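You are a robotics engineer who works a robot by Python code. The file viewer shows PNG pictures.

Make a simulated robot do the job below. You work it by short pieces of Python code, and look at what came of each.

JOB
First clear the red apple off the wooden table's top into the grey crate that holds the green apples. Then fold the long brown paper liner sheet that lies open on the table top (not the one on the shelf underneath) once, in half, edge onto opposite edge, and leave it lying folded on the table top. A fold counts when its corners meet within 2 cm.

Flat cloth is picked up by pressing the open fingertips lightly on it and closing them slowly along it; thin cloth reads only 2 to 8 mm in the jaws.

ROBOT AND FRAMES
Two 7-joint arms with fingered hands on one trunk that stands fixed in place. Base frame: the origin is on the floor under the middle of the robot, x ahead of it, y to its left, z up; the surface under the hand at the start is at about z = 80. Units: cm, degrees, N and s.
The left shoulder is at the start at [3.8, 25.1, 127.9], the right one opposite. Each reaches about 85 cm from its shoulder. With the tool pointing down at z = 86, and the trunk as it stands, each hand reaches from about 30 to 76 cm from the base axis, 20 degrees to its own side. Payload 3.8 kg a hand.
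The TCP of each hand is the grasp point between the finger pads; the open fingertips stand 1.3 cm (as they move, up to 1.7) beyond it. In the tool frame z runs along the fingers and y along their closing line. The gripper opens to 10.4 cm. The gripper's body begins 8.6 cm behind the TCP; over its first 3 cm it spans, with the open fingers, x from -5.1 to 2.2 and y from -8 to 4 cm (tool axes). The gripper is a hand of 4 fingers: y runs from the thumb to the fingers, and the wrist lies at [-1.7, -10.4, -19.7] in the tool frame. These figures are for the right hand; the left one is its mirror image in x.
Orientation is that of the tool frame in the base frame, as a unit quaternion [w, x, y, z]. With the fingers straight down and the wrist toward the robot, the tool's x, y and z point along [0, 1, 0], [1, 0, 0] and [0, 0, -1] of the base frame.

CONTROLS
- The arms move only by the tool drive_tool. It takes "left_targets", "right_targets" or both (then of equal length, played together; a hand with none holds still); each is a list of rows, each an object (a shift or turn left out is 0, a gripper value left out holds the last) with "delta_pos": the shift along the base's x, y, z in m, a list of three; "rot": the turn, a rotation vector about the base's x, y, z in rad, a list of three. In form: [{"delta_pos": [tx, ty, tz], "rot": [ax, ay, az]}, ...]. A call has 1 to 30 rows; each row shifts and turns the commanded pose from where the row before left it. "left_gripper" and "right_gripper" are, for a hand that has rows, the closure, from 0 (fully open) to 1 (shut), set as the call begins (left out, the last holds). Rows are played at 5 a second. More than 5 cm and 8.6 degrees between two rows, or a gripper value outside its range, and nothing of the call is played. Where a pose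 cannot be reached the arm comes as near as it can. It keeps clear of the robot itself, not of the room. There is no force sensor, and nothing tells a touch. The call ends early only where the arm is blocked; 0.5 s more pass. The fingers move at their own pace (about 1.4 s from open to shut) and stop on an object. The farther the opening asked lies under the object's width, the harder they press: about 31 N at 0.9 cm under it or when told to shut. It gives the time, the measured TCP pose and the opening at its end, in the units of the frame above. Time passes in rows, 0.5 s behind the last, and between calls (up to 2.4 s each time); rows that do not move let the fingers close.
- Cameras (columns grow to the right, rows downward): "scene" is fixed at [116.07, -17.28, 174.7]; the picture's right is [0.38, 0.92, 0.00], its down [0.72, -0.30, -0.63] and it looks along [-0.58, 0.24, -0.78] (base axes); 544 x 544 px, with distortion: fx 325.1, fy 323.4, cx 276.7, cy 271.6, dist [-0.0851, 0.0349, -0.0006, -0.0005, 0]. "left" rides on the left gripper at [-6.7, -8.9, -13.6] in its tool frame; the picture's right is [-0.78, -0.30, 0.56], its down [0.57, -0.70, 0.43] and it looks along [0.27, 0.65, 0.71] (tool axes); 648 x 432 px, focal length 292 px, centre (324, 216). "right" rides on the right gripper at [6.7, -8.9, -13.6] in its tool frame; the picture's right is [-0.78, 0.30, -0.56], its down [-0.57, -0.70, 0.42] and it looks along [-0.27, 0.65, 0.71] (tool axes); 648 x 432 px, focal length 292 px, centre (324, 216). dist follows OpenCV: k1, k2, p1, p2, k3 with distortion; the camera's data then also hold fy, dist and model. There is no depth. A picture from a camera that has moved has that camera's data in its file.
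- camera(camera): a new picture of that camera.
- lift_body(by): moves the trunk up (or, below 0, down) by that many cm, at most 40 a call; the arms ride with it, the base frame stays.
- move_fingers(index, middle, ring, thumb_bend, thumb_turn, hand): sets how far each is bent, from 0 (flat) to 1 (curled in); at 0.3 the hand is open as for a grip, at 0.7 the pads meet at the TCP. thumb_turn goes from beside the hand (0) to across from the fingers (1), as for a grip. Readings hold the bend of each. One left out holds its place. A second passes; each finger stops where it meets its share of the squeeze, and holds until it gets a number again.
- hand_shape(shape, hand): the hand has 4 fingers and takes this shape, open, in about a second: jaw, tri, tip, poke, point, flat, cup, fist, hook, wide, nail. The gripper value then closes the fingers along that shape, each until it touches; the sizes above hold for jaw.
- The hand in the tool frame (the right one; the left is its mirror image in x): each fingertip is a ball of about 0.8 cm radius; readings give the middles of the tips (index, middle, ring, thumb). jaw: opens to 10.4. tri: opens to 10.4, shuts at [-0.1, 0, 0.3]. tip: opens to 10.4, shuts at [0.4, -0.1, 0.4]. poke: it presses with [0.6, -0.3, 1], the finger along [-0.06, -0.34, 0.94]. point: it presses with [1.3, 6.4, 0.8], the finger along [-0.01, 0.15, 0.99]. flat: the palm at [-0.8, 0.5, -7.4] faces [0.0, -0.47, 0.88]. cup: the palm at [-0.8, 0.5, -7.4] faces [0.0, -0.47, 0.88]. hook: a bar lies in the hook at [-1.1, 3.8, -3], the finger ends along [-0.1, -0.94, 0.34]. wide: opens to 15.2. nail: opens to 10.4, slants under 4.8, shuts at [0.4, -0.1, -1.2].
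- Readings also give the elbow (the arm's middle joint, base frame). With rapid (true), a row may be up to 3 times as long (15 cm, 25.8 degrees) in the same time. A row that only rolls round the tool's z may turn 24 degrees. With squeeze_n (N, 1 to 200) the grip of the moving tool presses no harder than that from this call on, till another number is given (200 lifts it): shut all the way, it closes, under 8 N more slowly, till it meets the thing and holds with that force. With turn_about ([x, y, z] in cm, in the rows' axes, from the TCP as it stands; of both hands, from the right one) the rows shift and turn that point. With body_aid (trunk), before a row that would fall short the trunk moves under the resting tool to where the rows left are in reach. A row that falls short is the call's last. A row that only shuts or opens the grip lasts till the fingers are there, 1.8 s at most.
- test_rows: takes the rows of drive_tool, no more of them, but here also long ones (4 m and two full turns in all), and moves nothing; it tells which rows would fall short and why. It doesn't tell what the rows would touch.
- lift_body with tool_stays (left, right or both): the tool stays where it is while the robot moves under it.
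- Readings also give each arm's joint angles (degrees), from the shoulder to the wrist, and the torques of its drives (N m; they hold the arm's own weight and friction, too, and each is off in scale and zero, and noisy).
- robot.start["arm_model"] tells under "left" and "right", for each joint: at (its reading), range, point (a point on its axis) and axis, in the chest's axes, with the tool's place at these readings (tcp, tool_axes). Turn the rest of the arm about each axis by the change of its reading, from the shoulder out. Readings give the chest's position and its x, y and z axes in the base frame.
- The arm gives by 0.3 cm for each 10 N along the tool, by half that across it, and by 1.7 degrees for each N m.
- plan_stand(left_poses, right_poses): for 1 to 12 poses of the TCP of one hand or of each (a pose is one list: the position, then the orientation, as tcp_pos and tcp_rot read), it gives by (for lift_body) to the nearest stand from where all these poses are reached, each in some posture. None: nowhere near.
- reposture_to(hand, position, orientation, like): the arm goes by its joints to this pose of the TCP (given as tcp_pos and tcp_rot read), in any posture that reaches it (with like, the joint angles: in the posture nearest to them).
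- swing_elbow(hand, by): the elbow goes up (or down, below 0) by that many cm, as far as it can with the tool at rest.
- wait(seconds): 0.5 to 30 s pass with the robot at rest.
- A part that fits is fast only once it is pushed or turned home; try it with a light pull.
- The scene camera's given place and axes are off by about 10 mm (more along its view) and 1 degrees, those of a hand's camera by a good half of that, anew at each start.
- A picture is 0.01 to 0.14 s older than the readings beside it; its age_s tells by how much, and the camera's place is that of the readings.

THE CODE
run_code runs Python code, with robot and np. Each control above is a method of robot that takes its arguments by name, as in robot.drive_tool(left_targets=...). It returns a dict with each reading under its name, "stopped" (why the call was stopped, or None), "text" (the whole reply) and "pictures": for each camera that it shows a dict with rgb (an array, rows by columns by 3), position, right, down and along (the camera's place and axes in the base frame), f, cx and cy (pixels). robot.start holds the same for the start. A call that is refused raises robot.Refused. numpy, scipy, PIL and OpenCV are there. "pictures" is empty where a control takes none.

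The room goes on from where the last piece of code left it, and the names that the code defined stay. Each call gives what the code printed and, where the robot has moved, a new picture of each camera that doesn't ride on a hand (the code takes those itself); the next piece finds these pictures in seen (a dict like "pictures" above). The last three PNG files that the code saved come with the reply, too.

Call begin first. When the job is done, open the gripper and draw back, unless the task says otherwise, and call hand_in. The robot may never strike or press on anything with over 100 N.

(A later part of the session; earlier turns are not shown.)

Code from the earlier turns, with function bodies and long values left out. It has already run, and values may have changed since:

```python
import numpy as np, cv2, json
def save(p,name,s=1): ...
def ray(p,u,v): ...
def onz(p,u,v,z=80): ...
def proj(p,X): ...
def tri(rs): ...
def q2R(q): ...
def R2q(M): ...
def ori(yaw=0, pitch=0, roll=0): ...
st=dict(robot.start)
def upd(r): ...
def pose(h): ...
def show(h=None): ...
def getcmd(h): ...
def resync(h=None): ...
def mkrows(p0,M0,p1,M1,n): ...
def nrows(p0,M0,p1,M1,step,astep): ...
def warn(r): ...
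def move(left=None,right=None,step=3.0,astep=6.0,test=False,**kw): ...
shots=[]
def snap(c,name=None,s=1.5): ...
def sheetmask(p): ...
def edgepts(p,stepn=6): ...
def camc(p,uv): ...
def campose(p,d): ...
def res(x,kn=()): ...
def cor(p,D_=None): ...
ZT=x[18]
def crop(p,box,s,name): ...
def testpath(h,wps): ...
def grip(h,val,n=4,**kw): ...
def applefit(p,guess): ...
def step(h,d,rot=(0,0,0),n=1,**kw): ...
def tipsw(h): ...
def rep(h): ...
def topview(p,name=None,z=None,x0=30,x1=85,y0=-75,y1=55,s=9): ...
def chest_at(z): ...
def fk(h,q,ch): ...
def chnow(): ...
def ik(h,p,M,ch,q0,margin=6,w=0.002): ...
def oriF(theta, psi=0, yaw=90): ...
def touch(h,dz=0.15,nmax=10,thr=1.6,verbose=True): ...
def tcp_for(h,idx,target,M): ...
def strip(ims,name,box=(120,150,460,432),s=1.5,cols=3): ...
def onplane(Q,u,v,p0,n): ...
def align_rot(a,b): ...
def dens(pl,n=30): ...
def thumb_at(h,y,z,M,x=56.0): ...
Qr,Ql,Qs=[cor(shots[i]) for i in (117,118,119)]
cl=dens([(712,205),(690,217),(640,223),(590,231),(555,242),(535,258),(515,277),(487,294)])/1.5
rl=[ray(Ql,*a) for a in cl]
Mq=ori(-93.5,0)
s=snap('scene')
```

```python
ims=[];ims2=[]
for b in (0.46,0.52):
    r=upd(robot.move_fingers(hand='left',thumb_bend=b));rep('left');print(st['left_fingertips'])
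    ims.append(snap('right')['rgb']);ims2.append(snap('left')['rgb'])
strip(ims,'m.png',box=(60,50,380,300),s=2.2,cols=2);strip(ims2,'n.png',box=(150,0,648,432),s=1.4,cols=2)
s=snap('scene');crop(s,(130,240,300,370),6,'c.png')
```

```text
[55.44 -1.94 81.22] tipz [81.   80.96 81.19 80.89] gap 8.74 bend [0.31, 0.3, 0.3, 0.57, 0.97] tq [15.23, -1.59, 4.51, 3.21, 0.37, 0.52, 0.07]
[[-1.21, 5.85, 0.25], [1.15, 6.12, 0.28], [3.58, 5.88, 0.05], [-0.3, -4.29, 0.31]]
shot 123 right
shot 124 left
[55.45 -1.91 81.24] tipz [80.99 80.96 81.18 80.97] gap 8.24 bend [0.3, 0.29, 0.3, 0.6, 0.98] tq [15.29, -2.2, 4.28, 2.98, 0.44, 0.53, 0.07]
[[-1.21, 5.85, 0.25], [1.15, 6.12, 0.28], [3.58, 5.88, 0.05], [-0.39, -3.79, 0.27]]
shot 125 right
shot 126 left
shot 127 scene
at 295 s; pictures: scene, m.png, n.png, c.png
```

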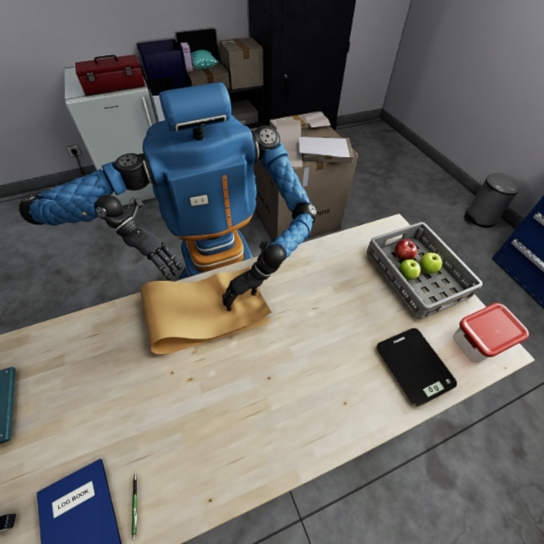

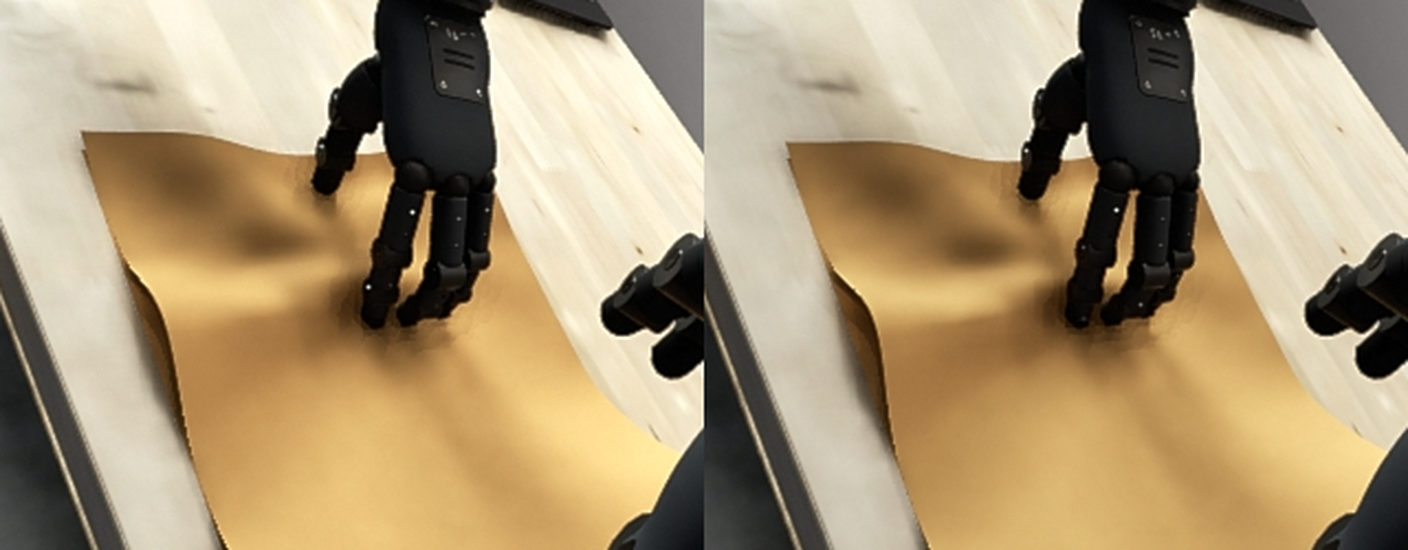

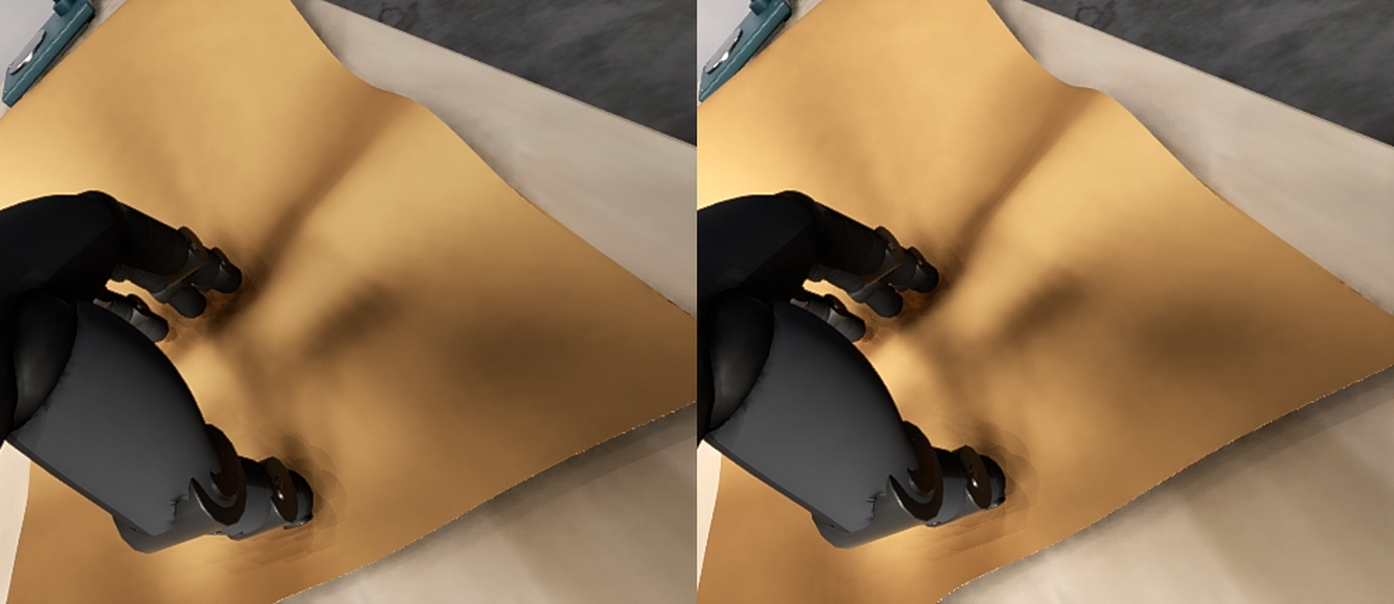

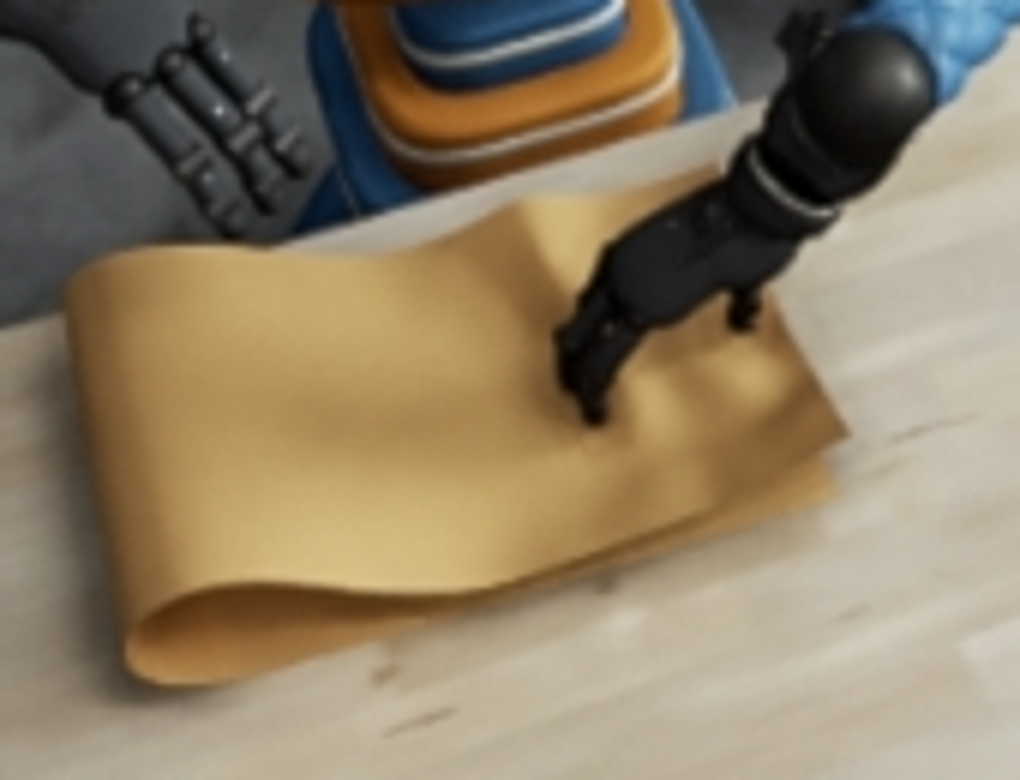

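```python
for d in ([0,0,1.0],[0,-0.3,1.2],[0,-0.6,1.4],[0,-0.8,1.5],[0,0,4]): step('left',d,n=2)
move(left=([50,25,93],ori(-60,18)))
r=upd(robot.move_fingers(hand='left',thumb_bend=0.3))
a=snap('right','r.png',1.5);b=snap('left','l.png',1.5);s=snap('scene');crop(s,(130,240,300,370),6,'c.png')
```

```text
  ! left joints allow a turn about the tool's z of: [170.0, -160.0]
left at [50.   24.9  93.14] err [ 0.   -0.1   0.14] ang 0.3 gap 7.75
shot 128 right
shot 129 left
shot 130 scene
at 303 s; pictures: scene, r.png, l.png, c.png
```

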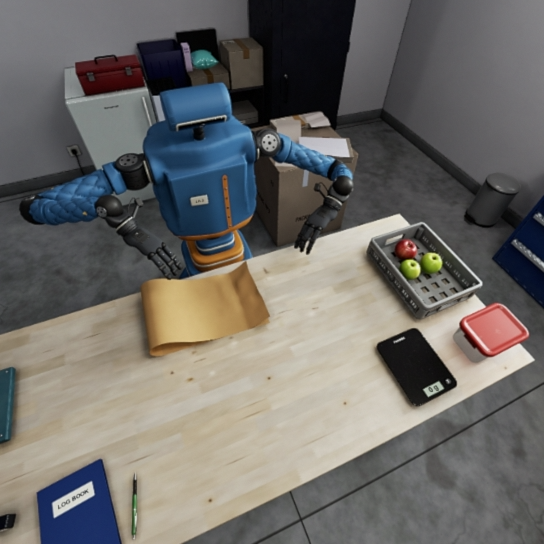

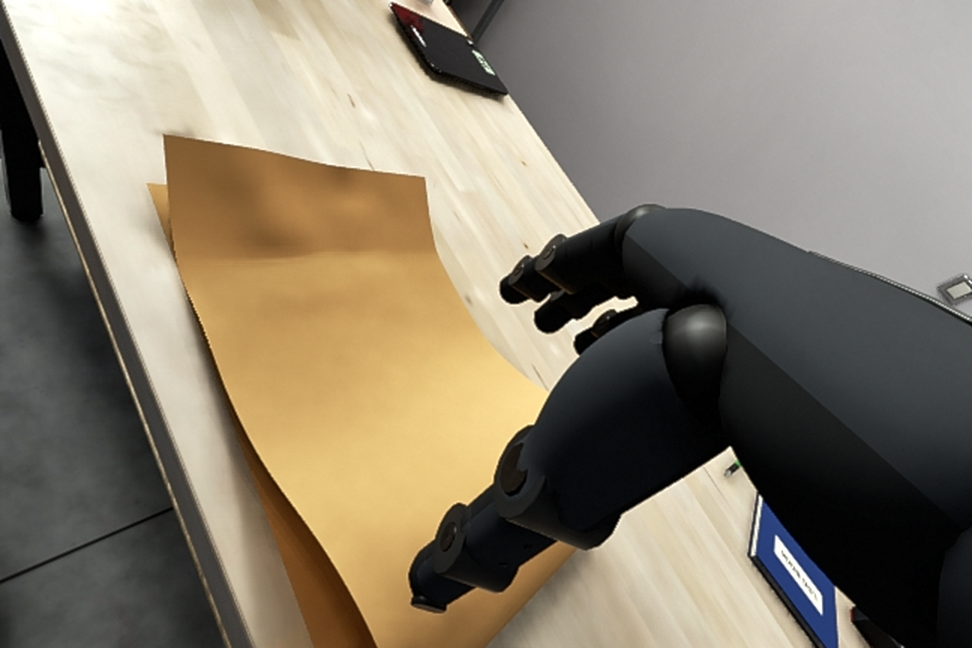

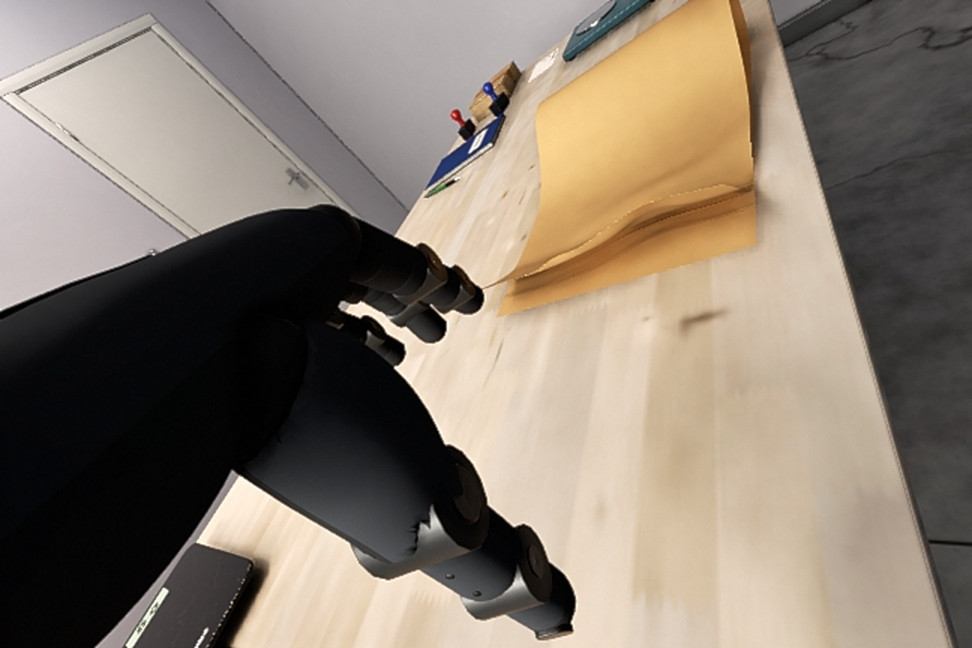

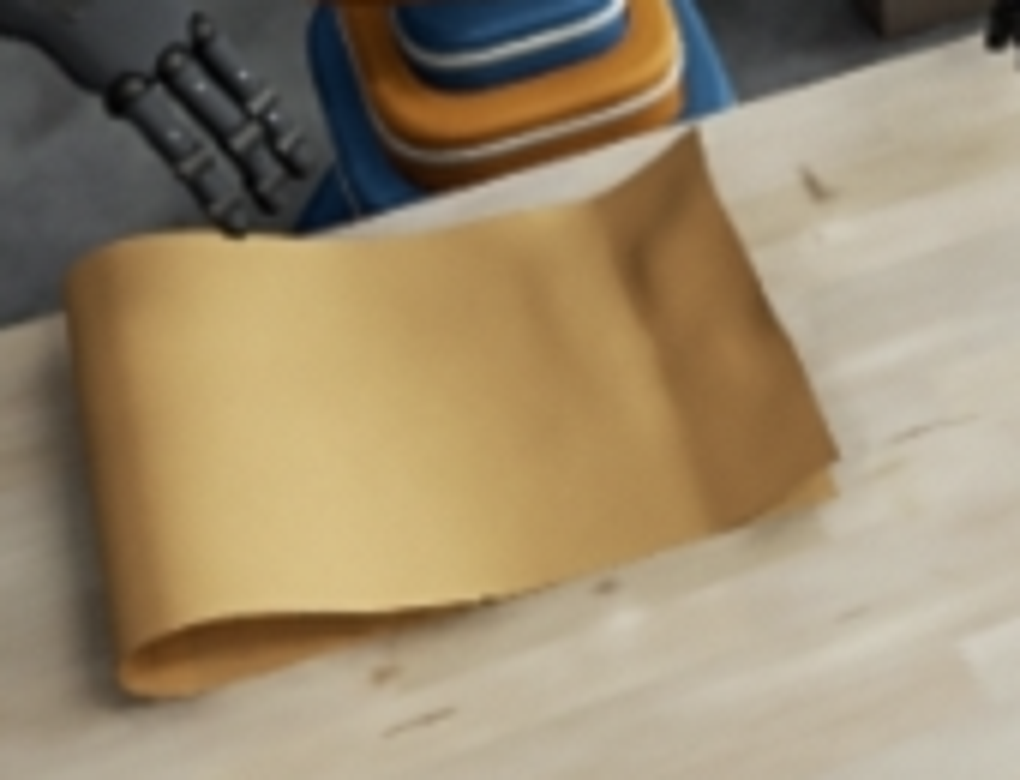

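```python
Qr,Ql,Qs=[cor(shots[i]) for i in (128,129,130)]
print('near',tri([ray(Qr,163/1.5,134/1.5),ray(Qs,130+694/6,240+124/6)]),'far',tri([ray(Qr,426/1.5,177/1.5),ray(Qs,130+840/6,240+460/6)]))
print(onz(Qr,147/1.5,183/1.5,ZT),onz(Ql,756/1.5,246/1.5,ZT),onz(Ql,497/1.5,316/1.5,ZT))
cl=dens([(742,187),(720,184),(680,194),(640,208),(610,227),(580,246),(540,267),(485,288)])/1.5
rl=[ray(Ql,*a) for a in cl]
for u,v in [(200,141),(250,149),(300,158),(340,166),(380,171)]:
    r0=ray(Qr,u/1.5,v/1.5);print(min((tri([r0,r1]) for r1 in rl),key=lambda t:t[1][0]))
for u,v in [(177,258),(260,262),(330,255),(433,255)]: print('crease',onz(Qr,u/1.5,v/1.5,80.3))
print(st['left_fingertips'],st['right_fingertips'])
```

```text
near (array([43.62,  3.64, 85.18]), [0.07, 0.07]) far (array([68.29,  3.05, 84.09]), [0.01, 0.01])
[43.34  4.29 79.92] [43.5   4.3  79.92] [68.44  2.65 79.92]
(array([45.66,  3.24, 85.39]), [0.01, 0.01])
(array([48.89,  2.85, 85.5 ]), [0.01, 0.01])
(array([53.23,  3.09, 84.91]), [0.01, 0.01])
(array([57.37,  3.2 , 84.36]), [0.02, 0.02])
(array([61.94,  3.17, 84.19]), [0.04, 0.04])
crease [43.01 -2.98 80.3 ]
crease [48.41 -3.88 80.3 ]
crease [54.67 -3.73 80.3 ]
crease [66.86 -4.79 80.3 ]
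[[-1.21, 5.85, 0.25], [1.1, 5.97, 0.31], [3.58, 5.88, 0.05], [-0.02, -6.12, 0.11]] [[1.26, 6.19, 0.12], [-1.16, 6.26, 0.33], [-3.53, 6.19, 0.05], [-0.03, -5.98, 0.17]]
at 303 s; pictures: none, as the robot has not moved
```

```python
move(right=([50,-26,100],ori(55,0)))
for h in ('left','right'):
    r=upd(robot.move_fingers(hand=h,thumb_turn=0.0,thumb_bend=0.1,index=0.3,middle=0.3,ring=0.3));upd(robot.wait(seconds=0.5));print(h,st[h+'_bend'],st[h+'_fingertips'])
Ml=ori(-93.7,8);Mr=ori(86.3,0)
def fing_at(h,x,y,z,M): return tcp_for(h,[0,1],[x,y,z],M)
p0,M0=pose('left');p1,M1=pose('right')
def rows2(wl,wr):
    out={}
    for h,w in (('left',wl),('right',wr)):
        p0,M0=pose(h);rows=[]
        for p,M in w: rows+=mkrows(p0,M0,np.array(p),M,1);p0,M0=np.array(p),M
        out[h+'_targets']=rows
    return out
wl=[(fing_at('left',55,2,90,Ml),Ml)]+[(fing_at('left',55,3,81,Ml),Ml)]*5
wr=[(fing_at('right',54,-14,92,Mr),Mr)]+[(fing_at('right',54,y,81,Mr),Mr) for y in (-13,-9,-7,-5,-3)]
print(robot.test_rows(**rows2(wl,wr))['text'])
snap('right','r.png',1);
```

```text
! right joints allow a turn about the tool's z of: [190.0, -160.0]
right at [ 50.03 -26.07 100.  ] err [ 0.03 -0.07  0.  ] ang 0.2 gap 10.79
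left [0.3, 0.3, 0.3, 0.0, 0.5] [[-1.21, 5.85, 0.25], [1.1, 5.97, 0.31], [3.58, 5.88, 0.05], [-6.83, -6.91, -2.57]]
right [0.33, 0.3, 0.3, 0.1, 0.37] [[1.23, 5.52, 0.36], [-1.04, 5.99, 0.44], [-3.55, 6.03, 0.1], [8.45, -6.53, -3.86]]
every row is in reach
left fingertips at the last pose, as now bent (base frame): [[53.9, 3.1, 80.8], [56.2, 2.8, 80.9], [58.6, 2.8, 81.1], [45.2, 15.1, 88.3]]
right fingertips at the last pose, as now bent (base frame): [[52.8, -3.2, 81.0], [55.2, -2.9, 81.0], [57.6, -3.0, 81.3], [44.8, -14.8, 85.2]]
shot 131 right
at 308 s; pictures: scene, r.png
```

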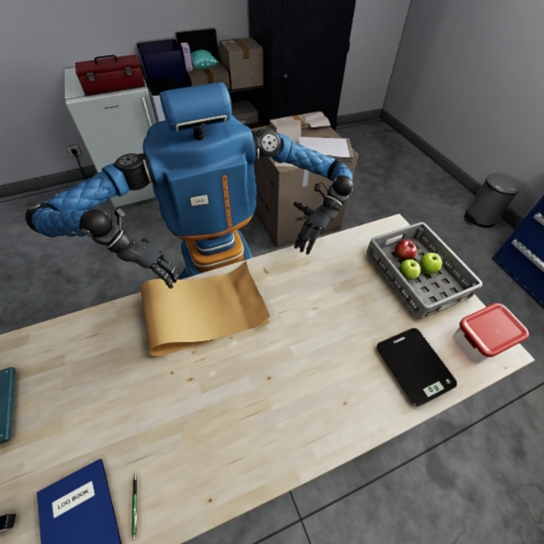

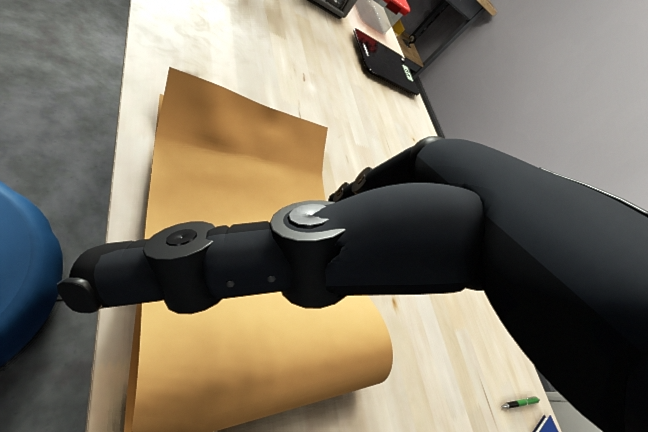

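```python
upd(robot.move_fingers(hand='left',thumb_turn=1.0,thumb_bend=0.4))
upd(robot.move_fingers(hand='right',thumb_turn=1.0,thumb_bend=0.4))
for h in ('left','right'):
    r=upd(robot.move_fingers(hand=h,thumb_turn=1.0,thumb_bend=0.95,index=0.3));upd(robot.wait(seconds=0.5));print(h,st[h+'_bend'],st[h+'_fingertips'])
a=snap('right');b=snap('left');strip([a['rgb'],b['rgb']],'m.png',box=(0,0,648,432),s=1.1,cols=2)
s=snap('scene');crop(s,(60,160,380,370),4,'c.png')
```

```text
left [0.3, 0.3, 0.3, 0.93, 1.0] [[-1.21, 5.85, 0.25], [1.1, 5.97, 0.31], [3.58, 5.88, 0.05], [-1.05, 3.01, -2.48]]
right [0.32, 0.3, 0.3, 0.92, 1.0] [[1.17, 5.56, 0.38], [-1.04, 5.99, 0.44], [-3.55, 6.03, 0.1], [1.06, 3.0, -2.39]]
shot 132 right
shot 133 left
shot 134 scene
at 314 s; pictures: scene, m.png, c.png
```

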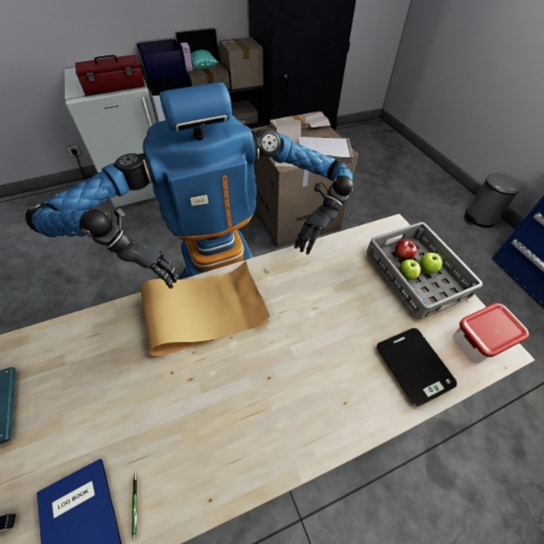

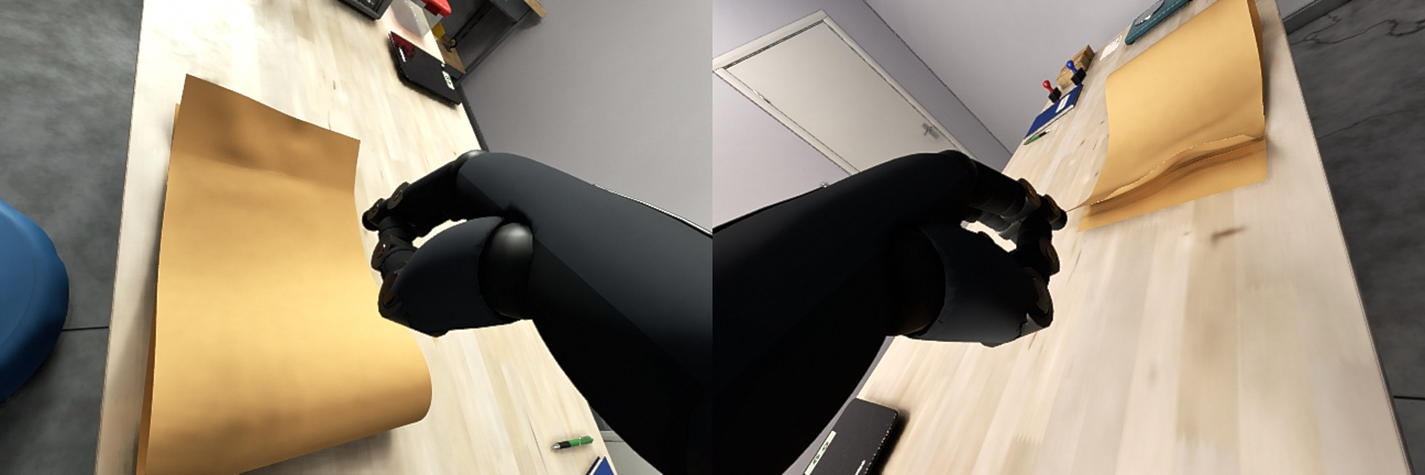

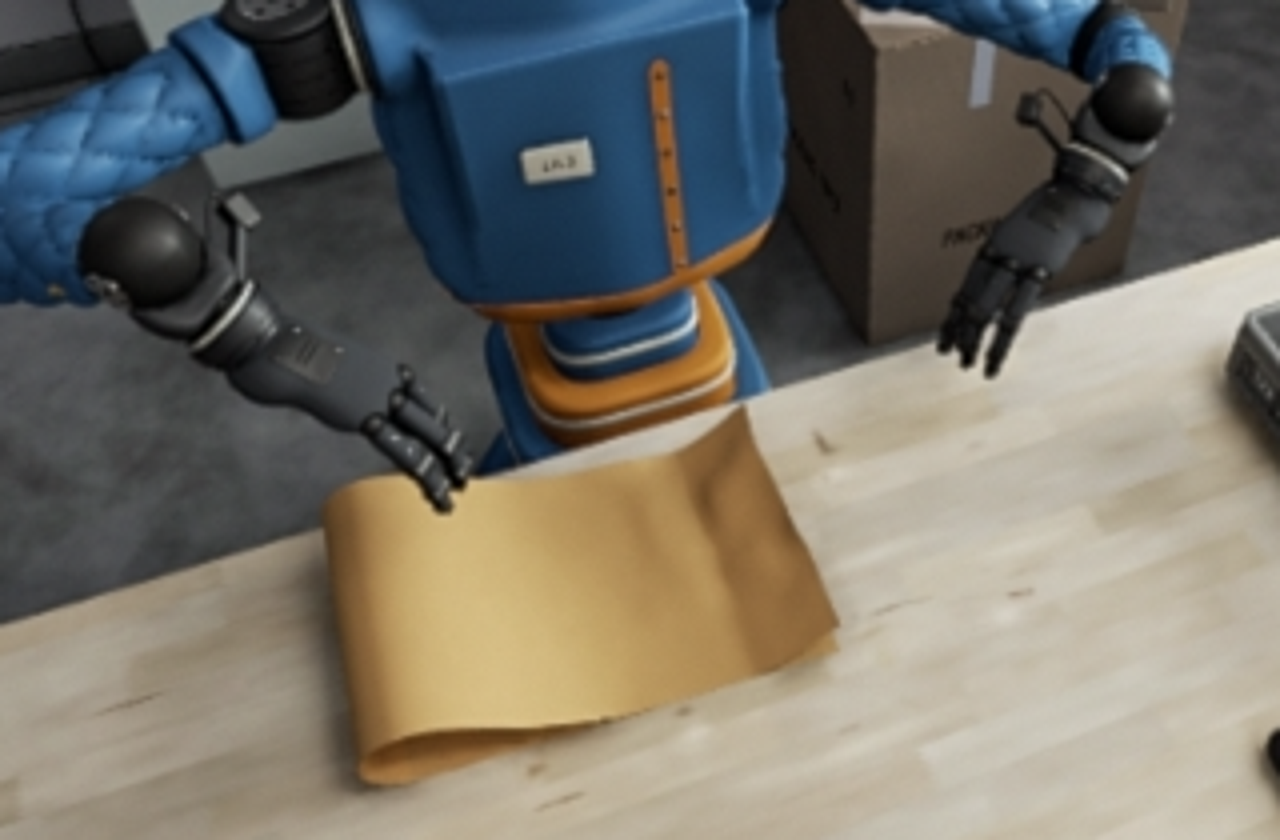

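```python
Ml=ori(-93.7,5)
move(left=(fing_at('left',54.8,8,91,Ml),Ml))
move(left=(fing_at('left',54.8,1.2,87,Ml),Ml),step=2)
ims=[]
for y,z in ((1.3,84.8),(1.9,83.3),(2.3,82.2),(2.4,81.45)):
    move(left=(fing_at('left',54.8,y,z,Ml),Ml),step=0.6);ims.append(snap('right')['rgb'])
strip(ims,'m.png',box=(100,0,420,260),s=2,cols=2);print(tipsw('left'))
snap('left','l.png',1.5);s=snap('scene');crop(s,(130,240,300,370),6,'c.png')
```

```text
! left joints allow a turn about the tool's z of: [120.0, -210.0]
left at [55.24 13.91 90.69] err [ 0.    0.01 -0.07] ang 0.3 gap 2.45
  ! left joints allow a turn about the tool's z of: [130.0, -200.0]
left at [55.35  7.12 86.58] err [ 0.11  0.02 -0.18] ang 0.1 gap 2.45
  ! left joints allow a turn about the tool's z of: [130.0, -200.0]
left at [55.16  7.18 84.66] err [-0.08 -0.02  0.1 ] ang 0.3 gap 2.45
shot 135 right
  ! left joints allow a turn about the tool's z of: [130.0, -120.0]
left at [55.34  7.83 83.03] err [ 0.1   0.03 -0.03] ang 0.6 gap 2.45
shot 136 right
  ! left joints allow a turn about the tool's z of: [130.0, -120.0]
left at [55.22  8.22 81.97] err [-0.02  0.02  0.01] ang 0.4 gap 2.45
shot 137 right
  ! left joints allow a turn about the tool's z of: [130.0, -120.0]
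left at [55.23  8.24 81.32] err [-0.01 -0.06  0.11] ang 0.4 gap 2.45
shot 138 right
[[53.65  2.48 81.6 ]
 [55.95  2.21 81.56]
 [58.43  2.16 81.83]
 [54.02  5.47 84.09]]
shot 139 left
shot 140 scene
at 321 s; pictures: scene, m.png, l.png, c.png
```

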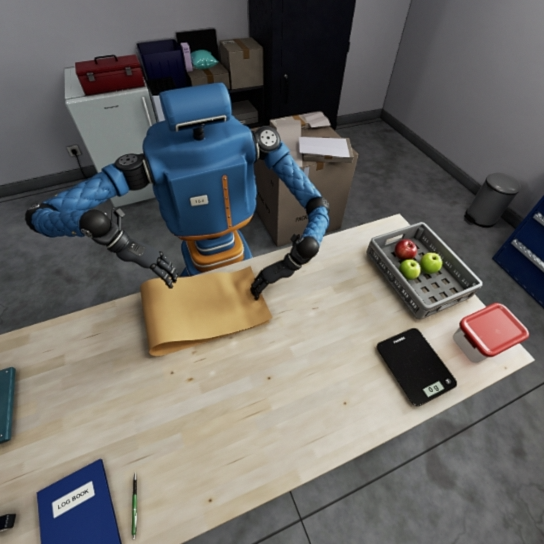

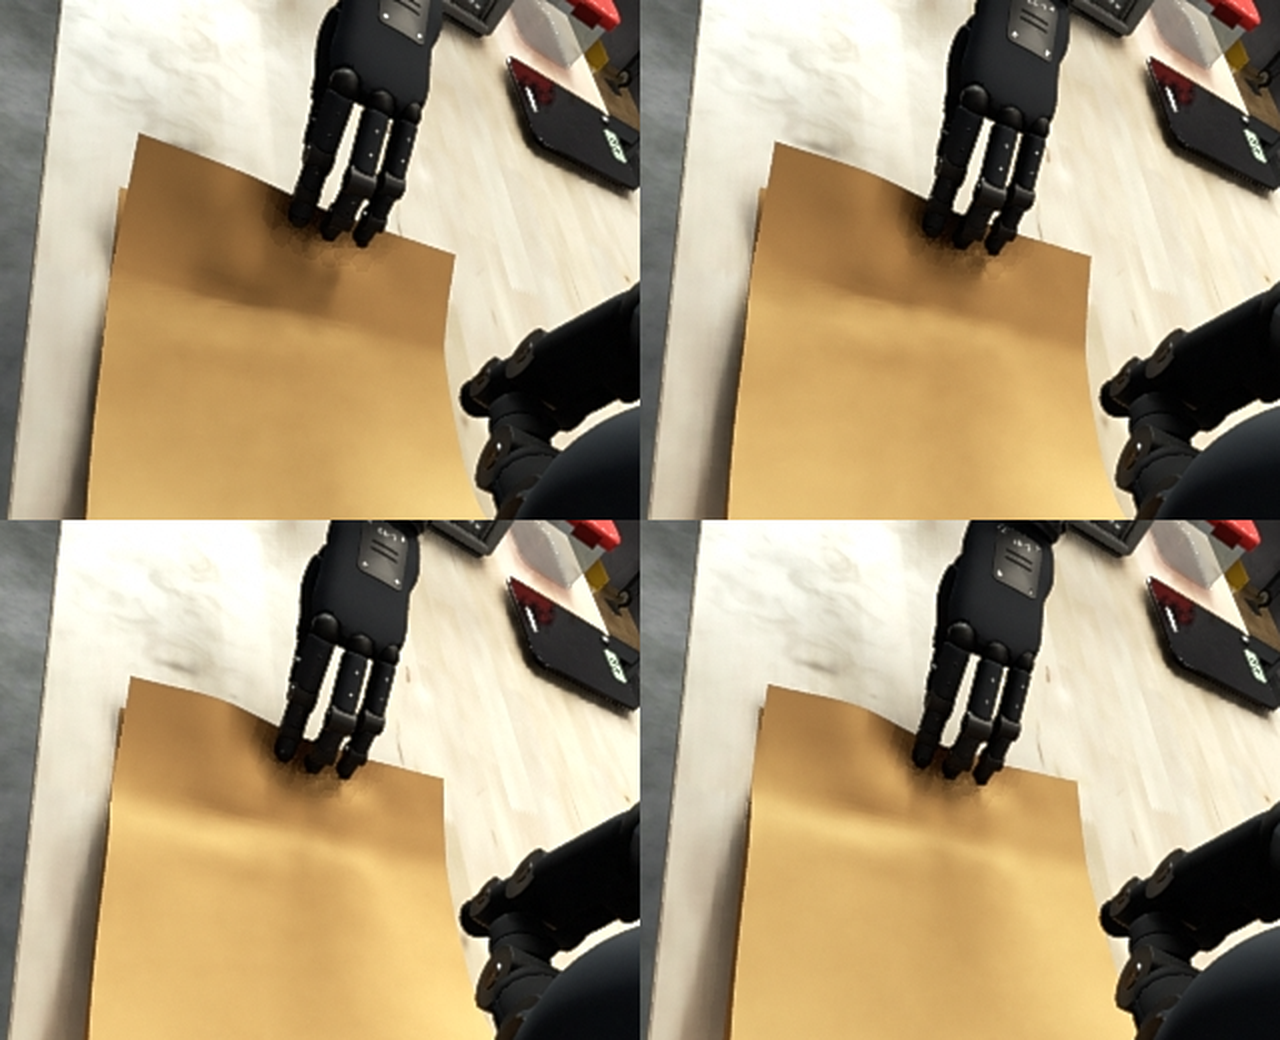

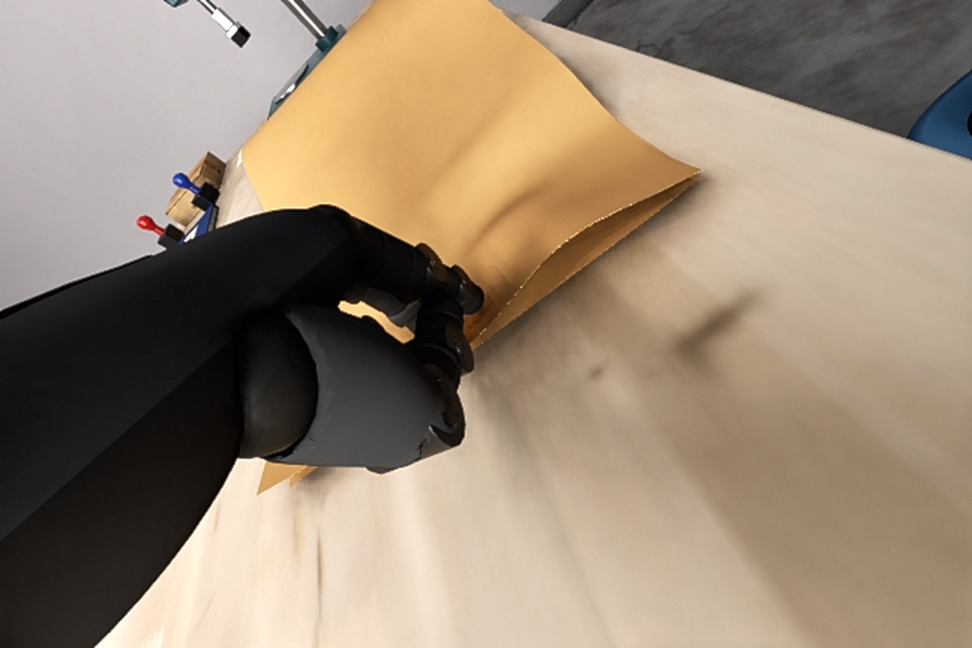

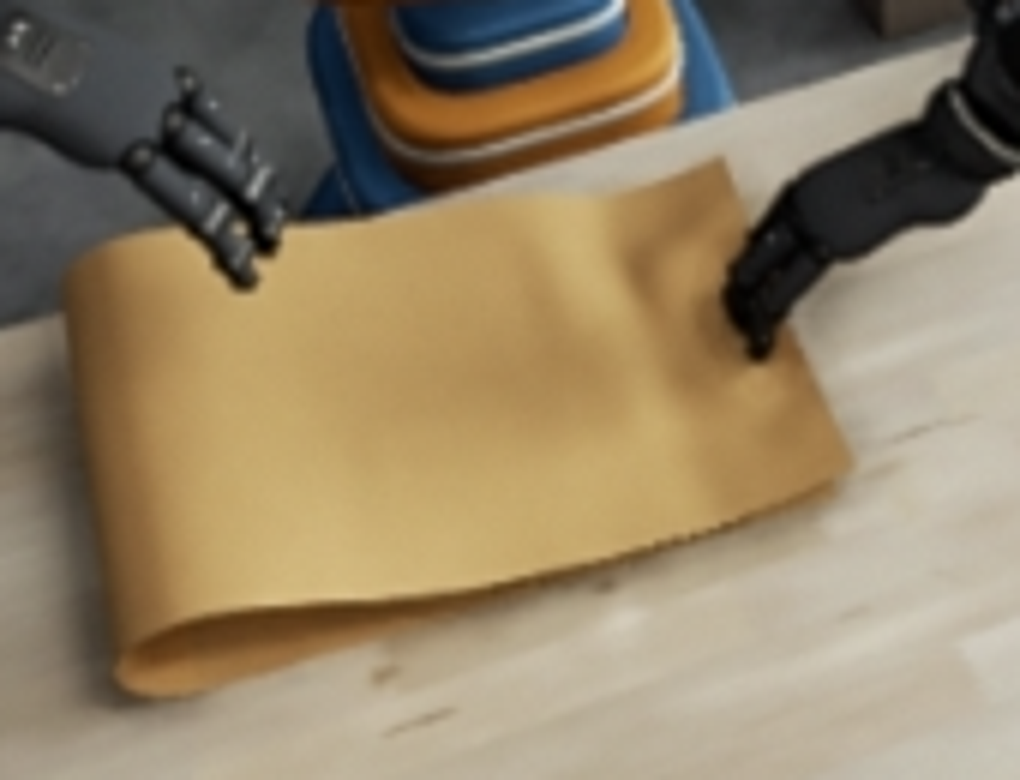

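```python
crop(shots[139],(290,70,490,260),5,'d.png')
Mr=ori(86.3,0)
move(right=(fing_at('right',53.8,-13.5,92,Mr),Mr))
move(right=(fing_at('right',53.8,-13.5,84.5,Mr),Mr),step=1.5)
print(touch('left',nmax=7,thr=1.3))
move(right=(fing_at('right',53.8,-13.0,81.7,Mr),Mr),step=0.6)
print(tipsw('right'));show()
a=snap('right');b=snap('left');strip([a['rgb'],b['rgb']],'m.png',box=(0,0,648,432),s=1.2,cols=2)
s=snap('scene');crop(s,(130,240,300,370),6,'c.png')
```

```text
! right joints allow a turn about the tool's z of: [220.0, -140.0]
right at [ 53.2  -19.3   92.32] err [-0.28  0.08 -0.06] ang 0.3 gap 2.39
  ! right joints allow a turn about the tool's z of: [190.0, -140.0]
right at [ 53.55 -19.51  84.77] err [ 0.07 -0.13 -0.11] ang 0.2 gap 2.39
[55.3   8.31 80.91] tipz [81.18 81.14 81.41 83.67] gap 2.45 bend [0.3, 0.3, 0.3, 0.94, 1.0] tq [16.34, -0.23, 5.82, 3.5, 0.73, 0.66, 0.06]
[55.26  8.29 80.69] tipz [80.96 80.92 81.19 83.45] gap 2.45 bend [0.3, 0.3, 0.3, 0.94, 1.0] tq [16.6, -0.15, 5.74, 3.56, 0.71, 0.6, 0.05]
[55.23  8.2  80.71] tipz [80.99 80.96 81.22 83.48] gap 2.45 bend [0.3, 0.3, 0.3, 0.94, 1.0] tq [15.58, 0.71, 5.58, 3.29, 0.63, 0.55, 0.05]
[55.18  8.24 80.67] tipz [80.98 80.94 81.2  83.45] gap 2.45 bend [0.3, 0.3, 0.3, 0.94, 1.0] tq [14.94, 0.79, 5.11, 3.77, 0.49, 0.3, 0.12]
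True
  ! right joints allow a turn about the tool's z of: [190.0, -140.0]
right at [ 53.58 -18.77  82.08] err [0.1  0.11 0.  ] ang 0.4 gap 2.39
[[ 52.83 -12.92  81.78]
 [ 55.04 -12.87  81.65]
 [ 57.54 -13.    82.  ]
 [ 52.73 -15.71  84.47]]
left [55.31, 8.36, 80.55] [0.049, 0.998, -0.032, 0.001] gap 2.45 elb [33.63, 37.21, 91.59] q [62.0, 25.7, -45.1, 85.9, 85.1, -81.5, -51.0]
right [53.58, -18.77, 82.08] [0.001, 0.035, 0.999, 0.001] gap 2.39 elb [30.66, -48.03, 102.12] q [81.6, 50.2, -75.3, 96.1, 104.4, -64.2, -47.6]
t 329.3 chest [7.34, -0.03, 109.02] [0.9826, 0.0001, -0.1859]
shot 141 right
shot 142 left
shot 143 scene
at 329 s; pictures: scene, d.png, m.png, c.png
```

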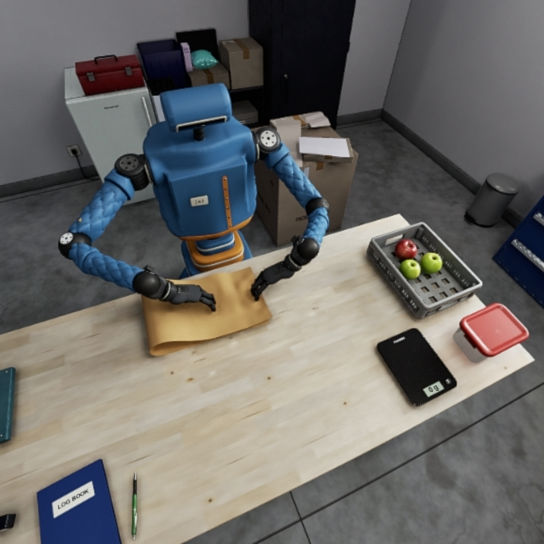

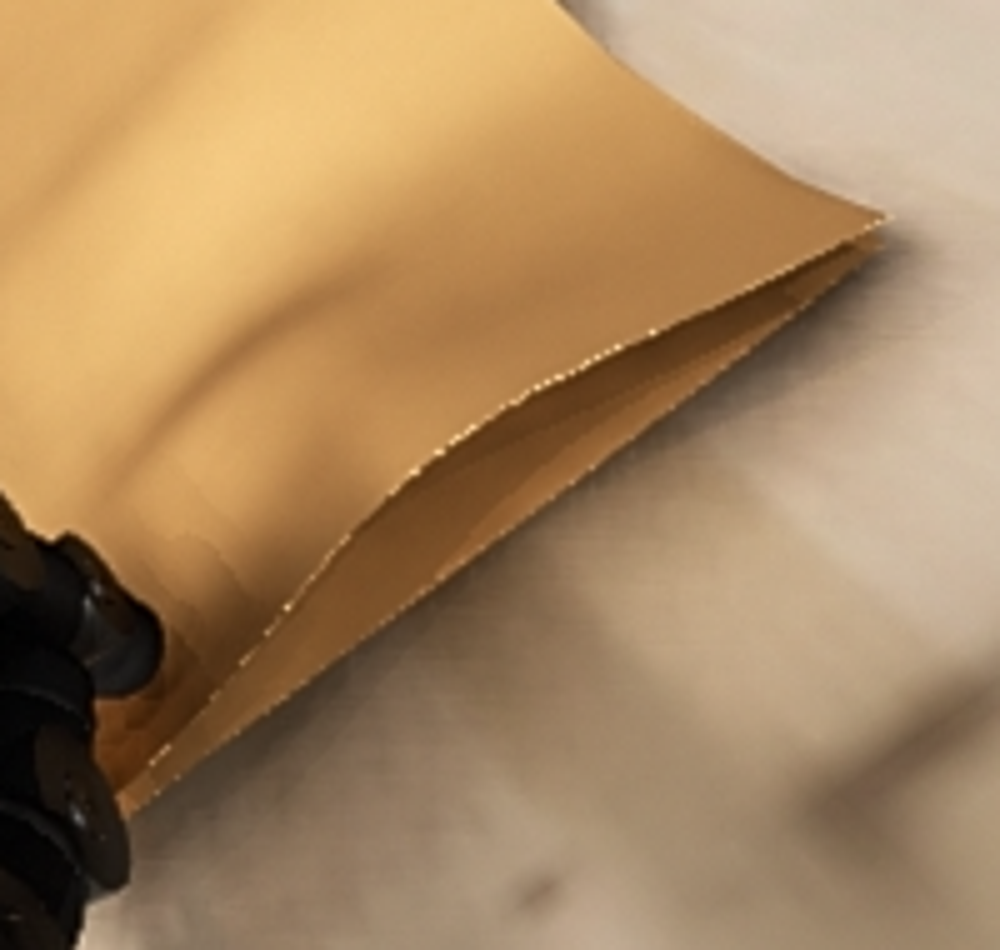

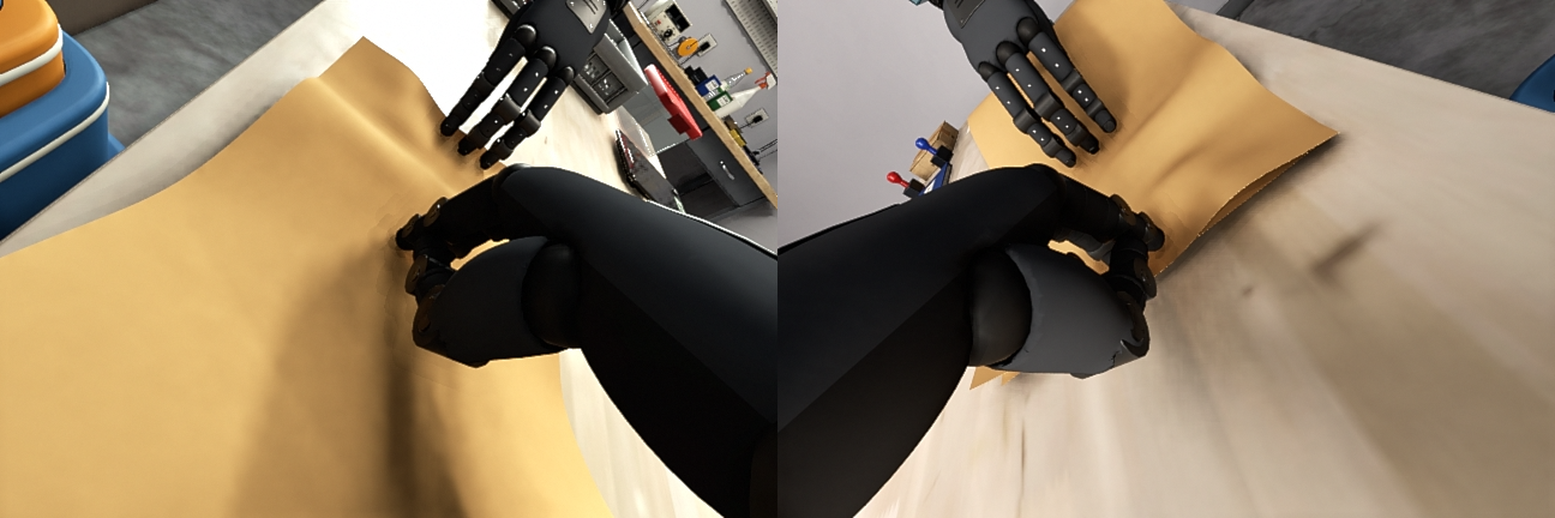

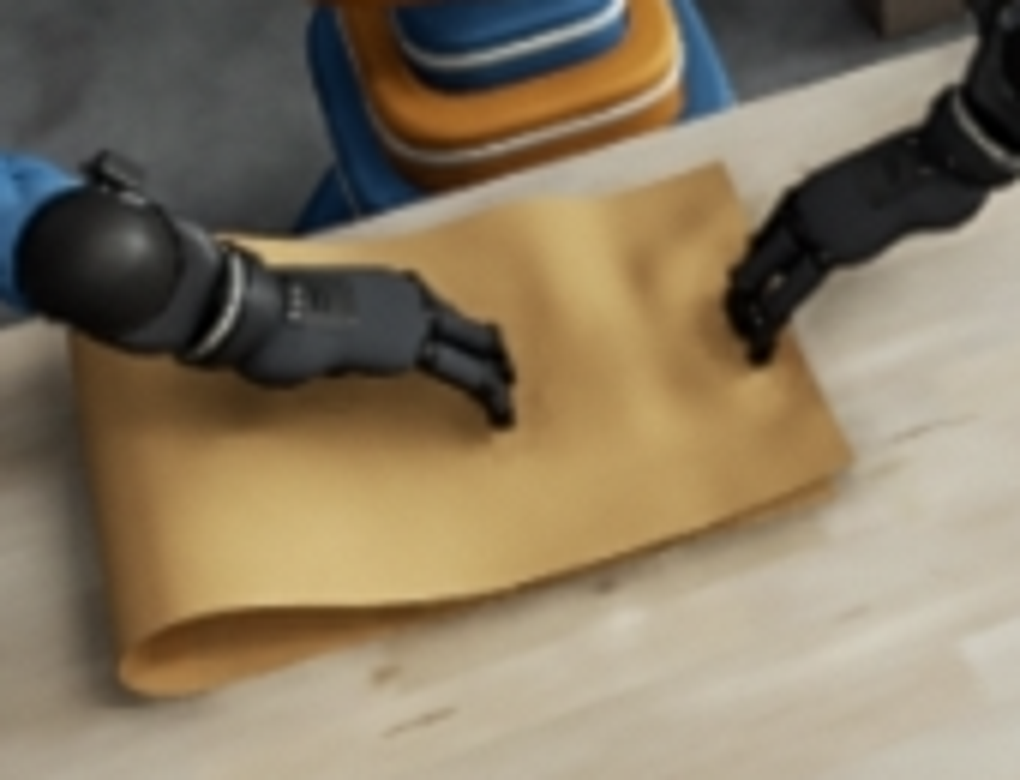

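```python
u=np.array([0.064,0.998,0])
ims=[];ims2=[]
def views(tag=''):
    a=snap('right');b=snap('left');s=snap('scene');ims.append(b['rgb']);ims2.append(s['rgb'])
step('right',u*0.8+[0,0,-0.55],n=3);rep('right');views()
step('right',u*0.8+[0,0,-0.25],n=3);rep('right');views()
step('right',u*1.0,n=3);rep('right');views()
strip(ims,'m.png',box=(100,0,560,340),s=1.15,cols=3);strip(ims2,'c.png',box=(180,255,290,360),s=4.8,cols=3)
```

```text
[ 53.49 -17.96  81.61] tipz [81.31 81.18 81.52 84.01] gap 2.39 bend [0.31, 0.3, 0.3, 0.92, 1.0] tq [20.96, 2.05, 6.52, 1.24, 0.51, 0.55, 0.12]
shot 144 right
shot 145 left
shot 146 scene
[ 53.48 -17.13  81.36] tipz [81.06 80.93 81.28 83.75] gap 2.39 bend [0.31, 0.3, 0.3, 0.92, 1.0] tq [20.8, 1.7, 6.39, 1.04, 0.56, 0.53, 0.14]
shot 147 right
shot 148 left
shot 149 scene
[ 53.63 -16.23  81.34] tipz [81.04 80.91 81.25 83.74] gap 2.39 bend [0.31, 0.3, 0.3, 0.92, 1.0] tq [22.51, 2.23, 6.55, 0.75, 0.52, 0.5, 0.04]
shot 150 right
shot 151 left
shot 152 scene
at 333 s; pictures: scene, m.png, c.png
```

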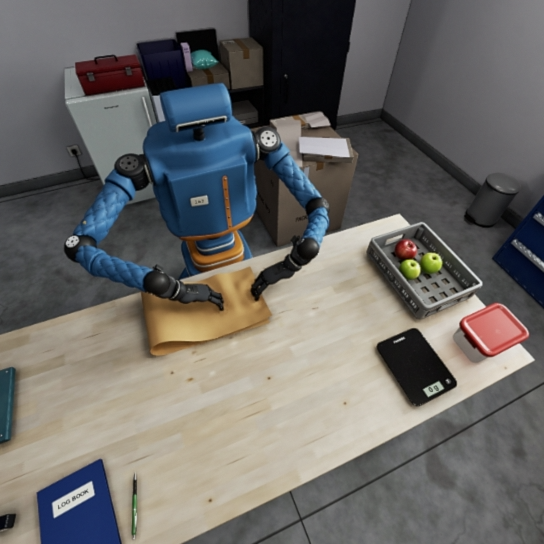

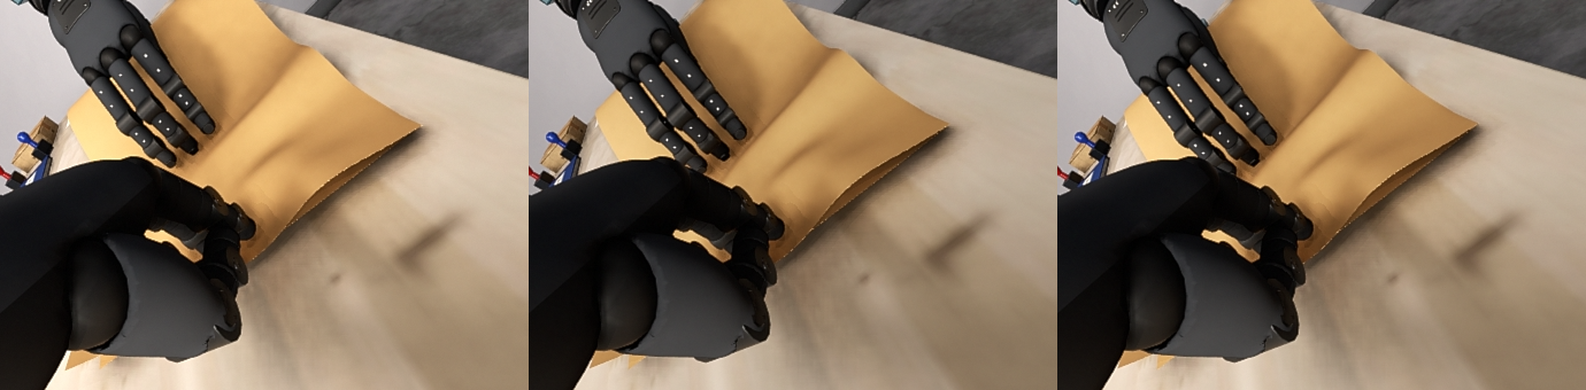

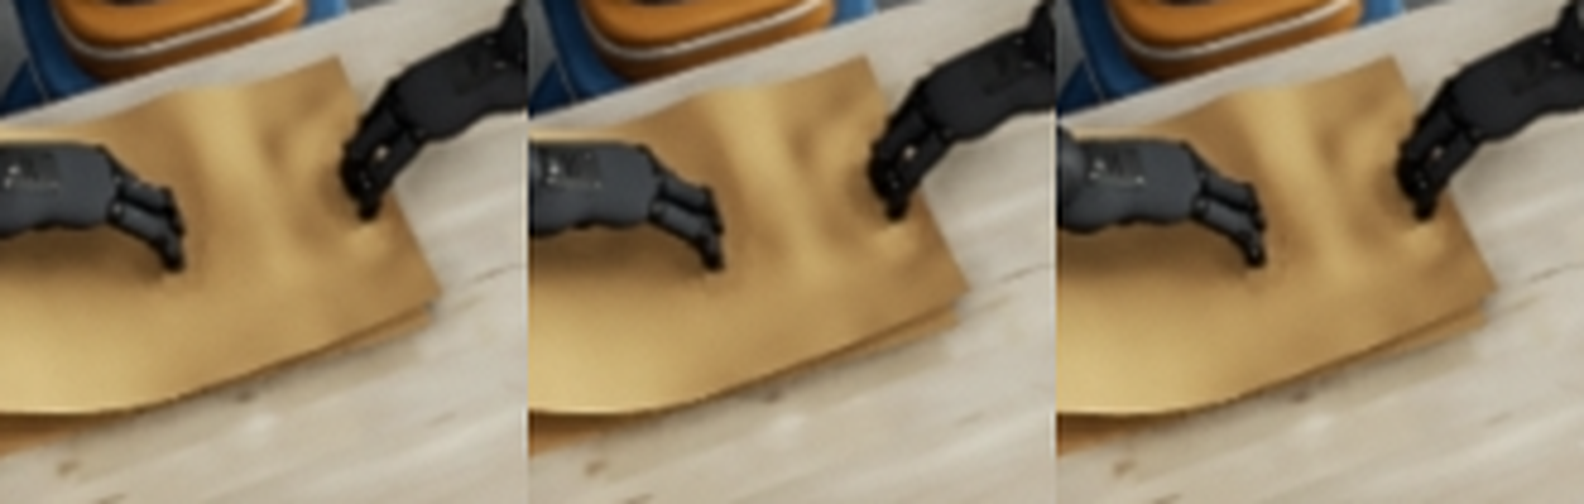

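```python
step('right',[0,0,5],n=5)
for d in ([0,0,1.0],[0,-0.2,1.2],[0,-0.4,1.4],[0,-0.6,1.5],[0,0,4]): step('left',d,n=2)
move(left=([53,20,94],ori(-50,5)),right=([52,-24,98],ori(50,5)))
for h in ('left','right'):
    upd(robot.move_fingers(hand=h,thumb_bend=0.2,thumb_turn=1.0,index=0.2))
    upd(robot.move_fingers(hand=h,middle=0.95,ring=0.95));upd(robot.wait(seconds=0.5));print(h,st[h+'_bend'],st[h+'_fingertips'])
a=snap('right');b=snap('left');strip([a['rgb'],b['rgb']],'m.png',box=(0,0,648,432),s=1.2,cols=2)
s=snap('scene');crop(s,(130,240,300,370),6,'c.png')
```

```text
! left joints allow a turn about the tool's z of: [180.0, -160.0]
  ! right joints allow a turn about the tool's z of: [180.0, -170.0]
left at [52.79 19.93 93.96] err [-0.21 -0.07 -0.04] ang 0.5 gap 2.45
right at [ 51.75 -24.14  97.95] err [-0.25 -0.14 -0.05] ang 0.4 gap 2.39
left [0.21, 0.78, 0.76, 0.23, 0.97] [[-1.4, 7.21, -0.4], [1.07, -0.23, -1.3], [2.89, -0.51, -1.11], [-0.12, -6.87, -0.23]]
right [0.19, 0.82, 0.81, 0.21, 0.97] [[1.37, 7.37, -0.36], [-1.09, -1.19, -1.98], [-2.96, -1.35, -1.82], [0.11, -6.87, -0.14]]
shot 153 right
shot 154 left
shot 155 scene
at 347 s; pictures: scene, m.png, c.png
```

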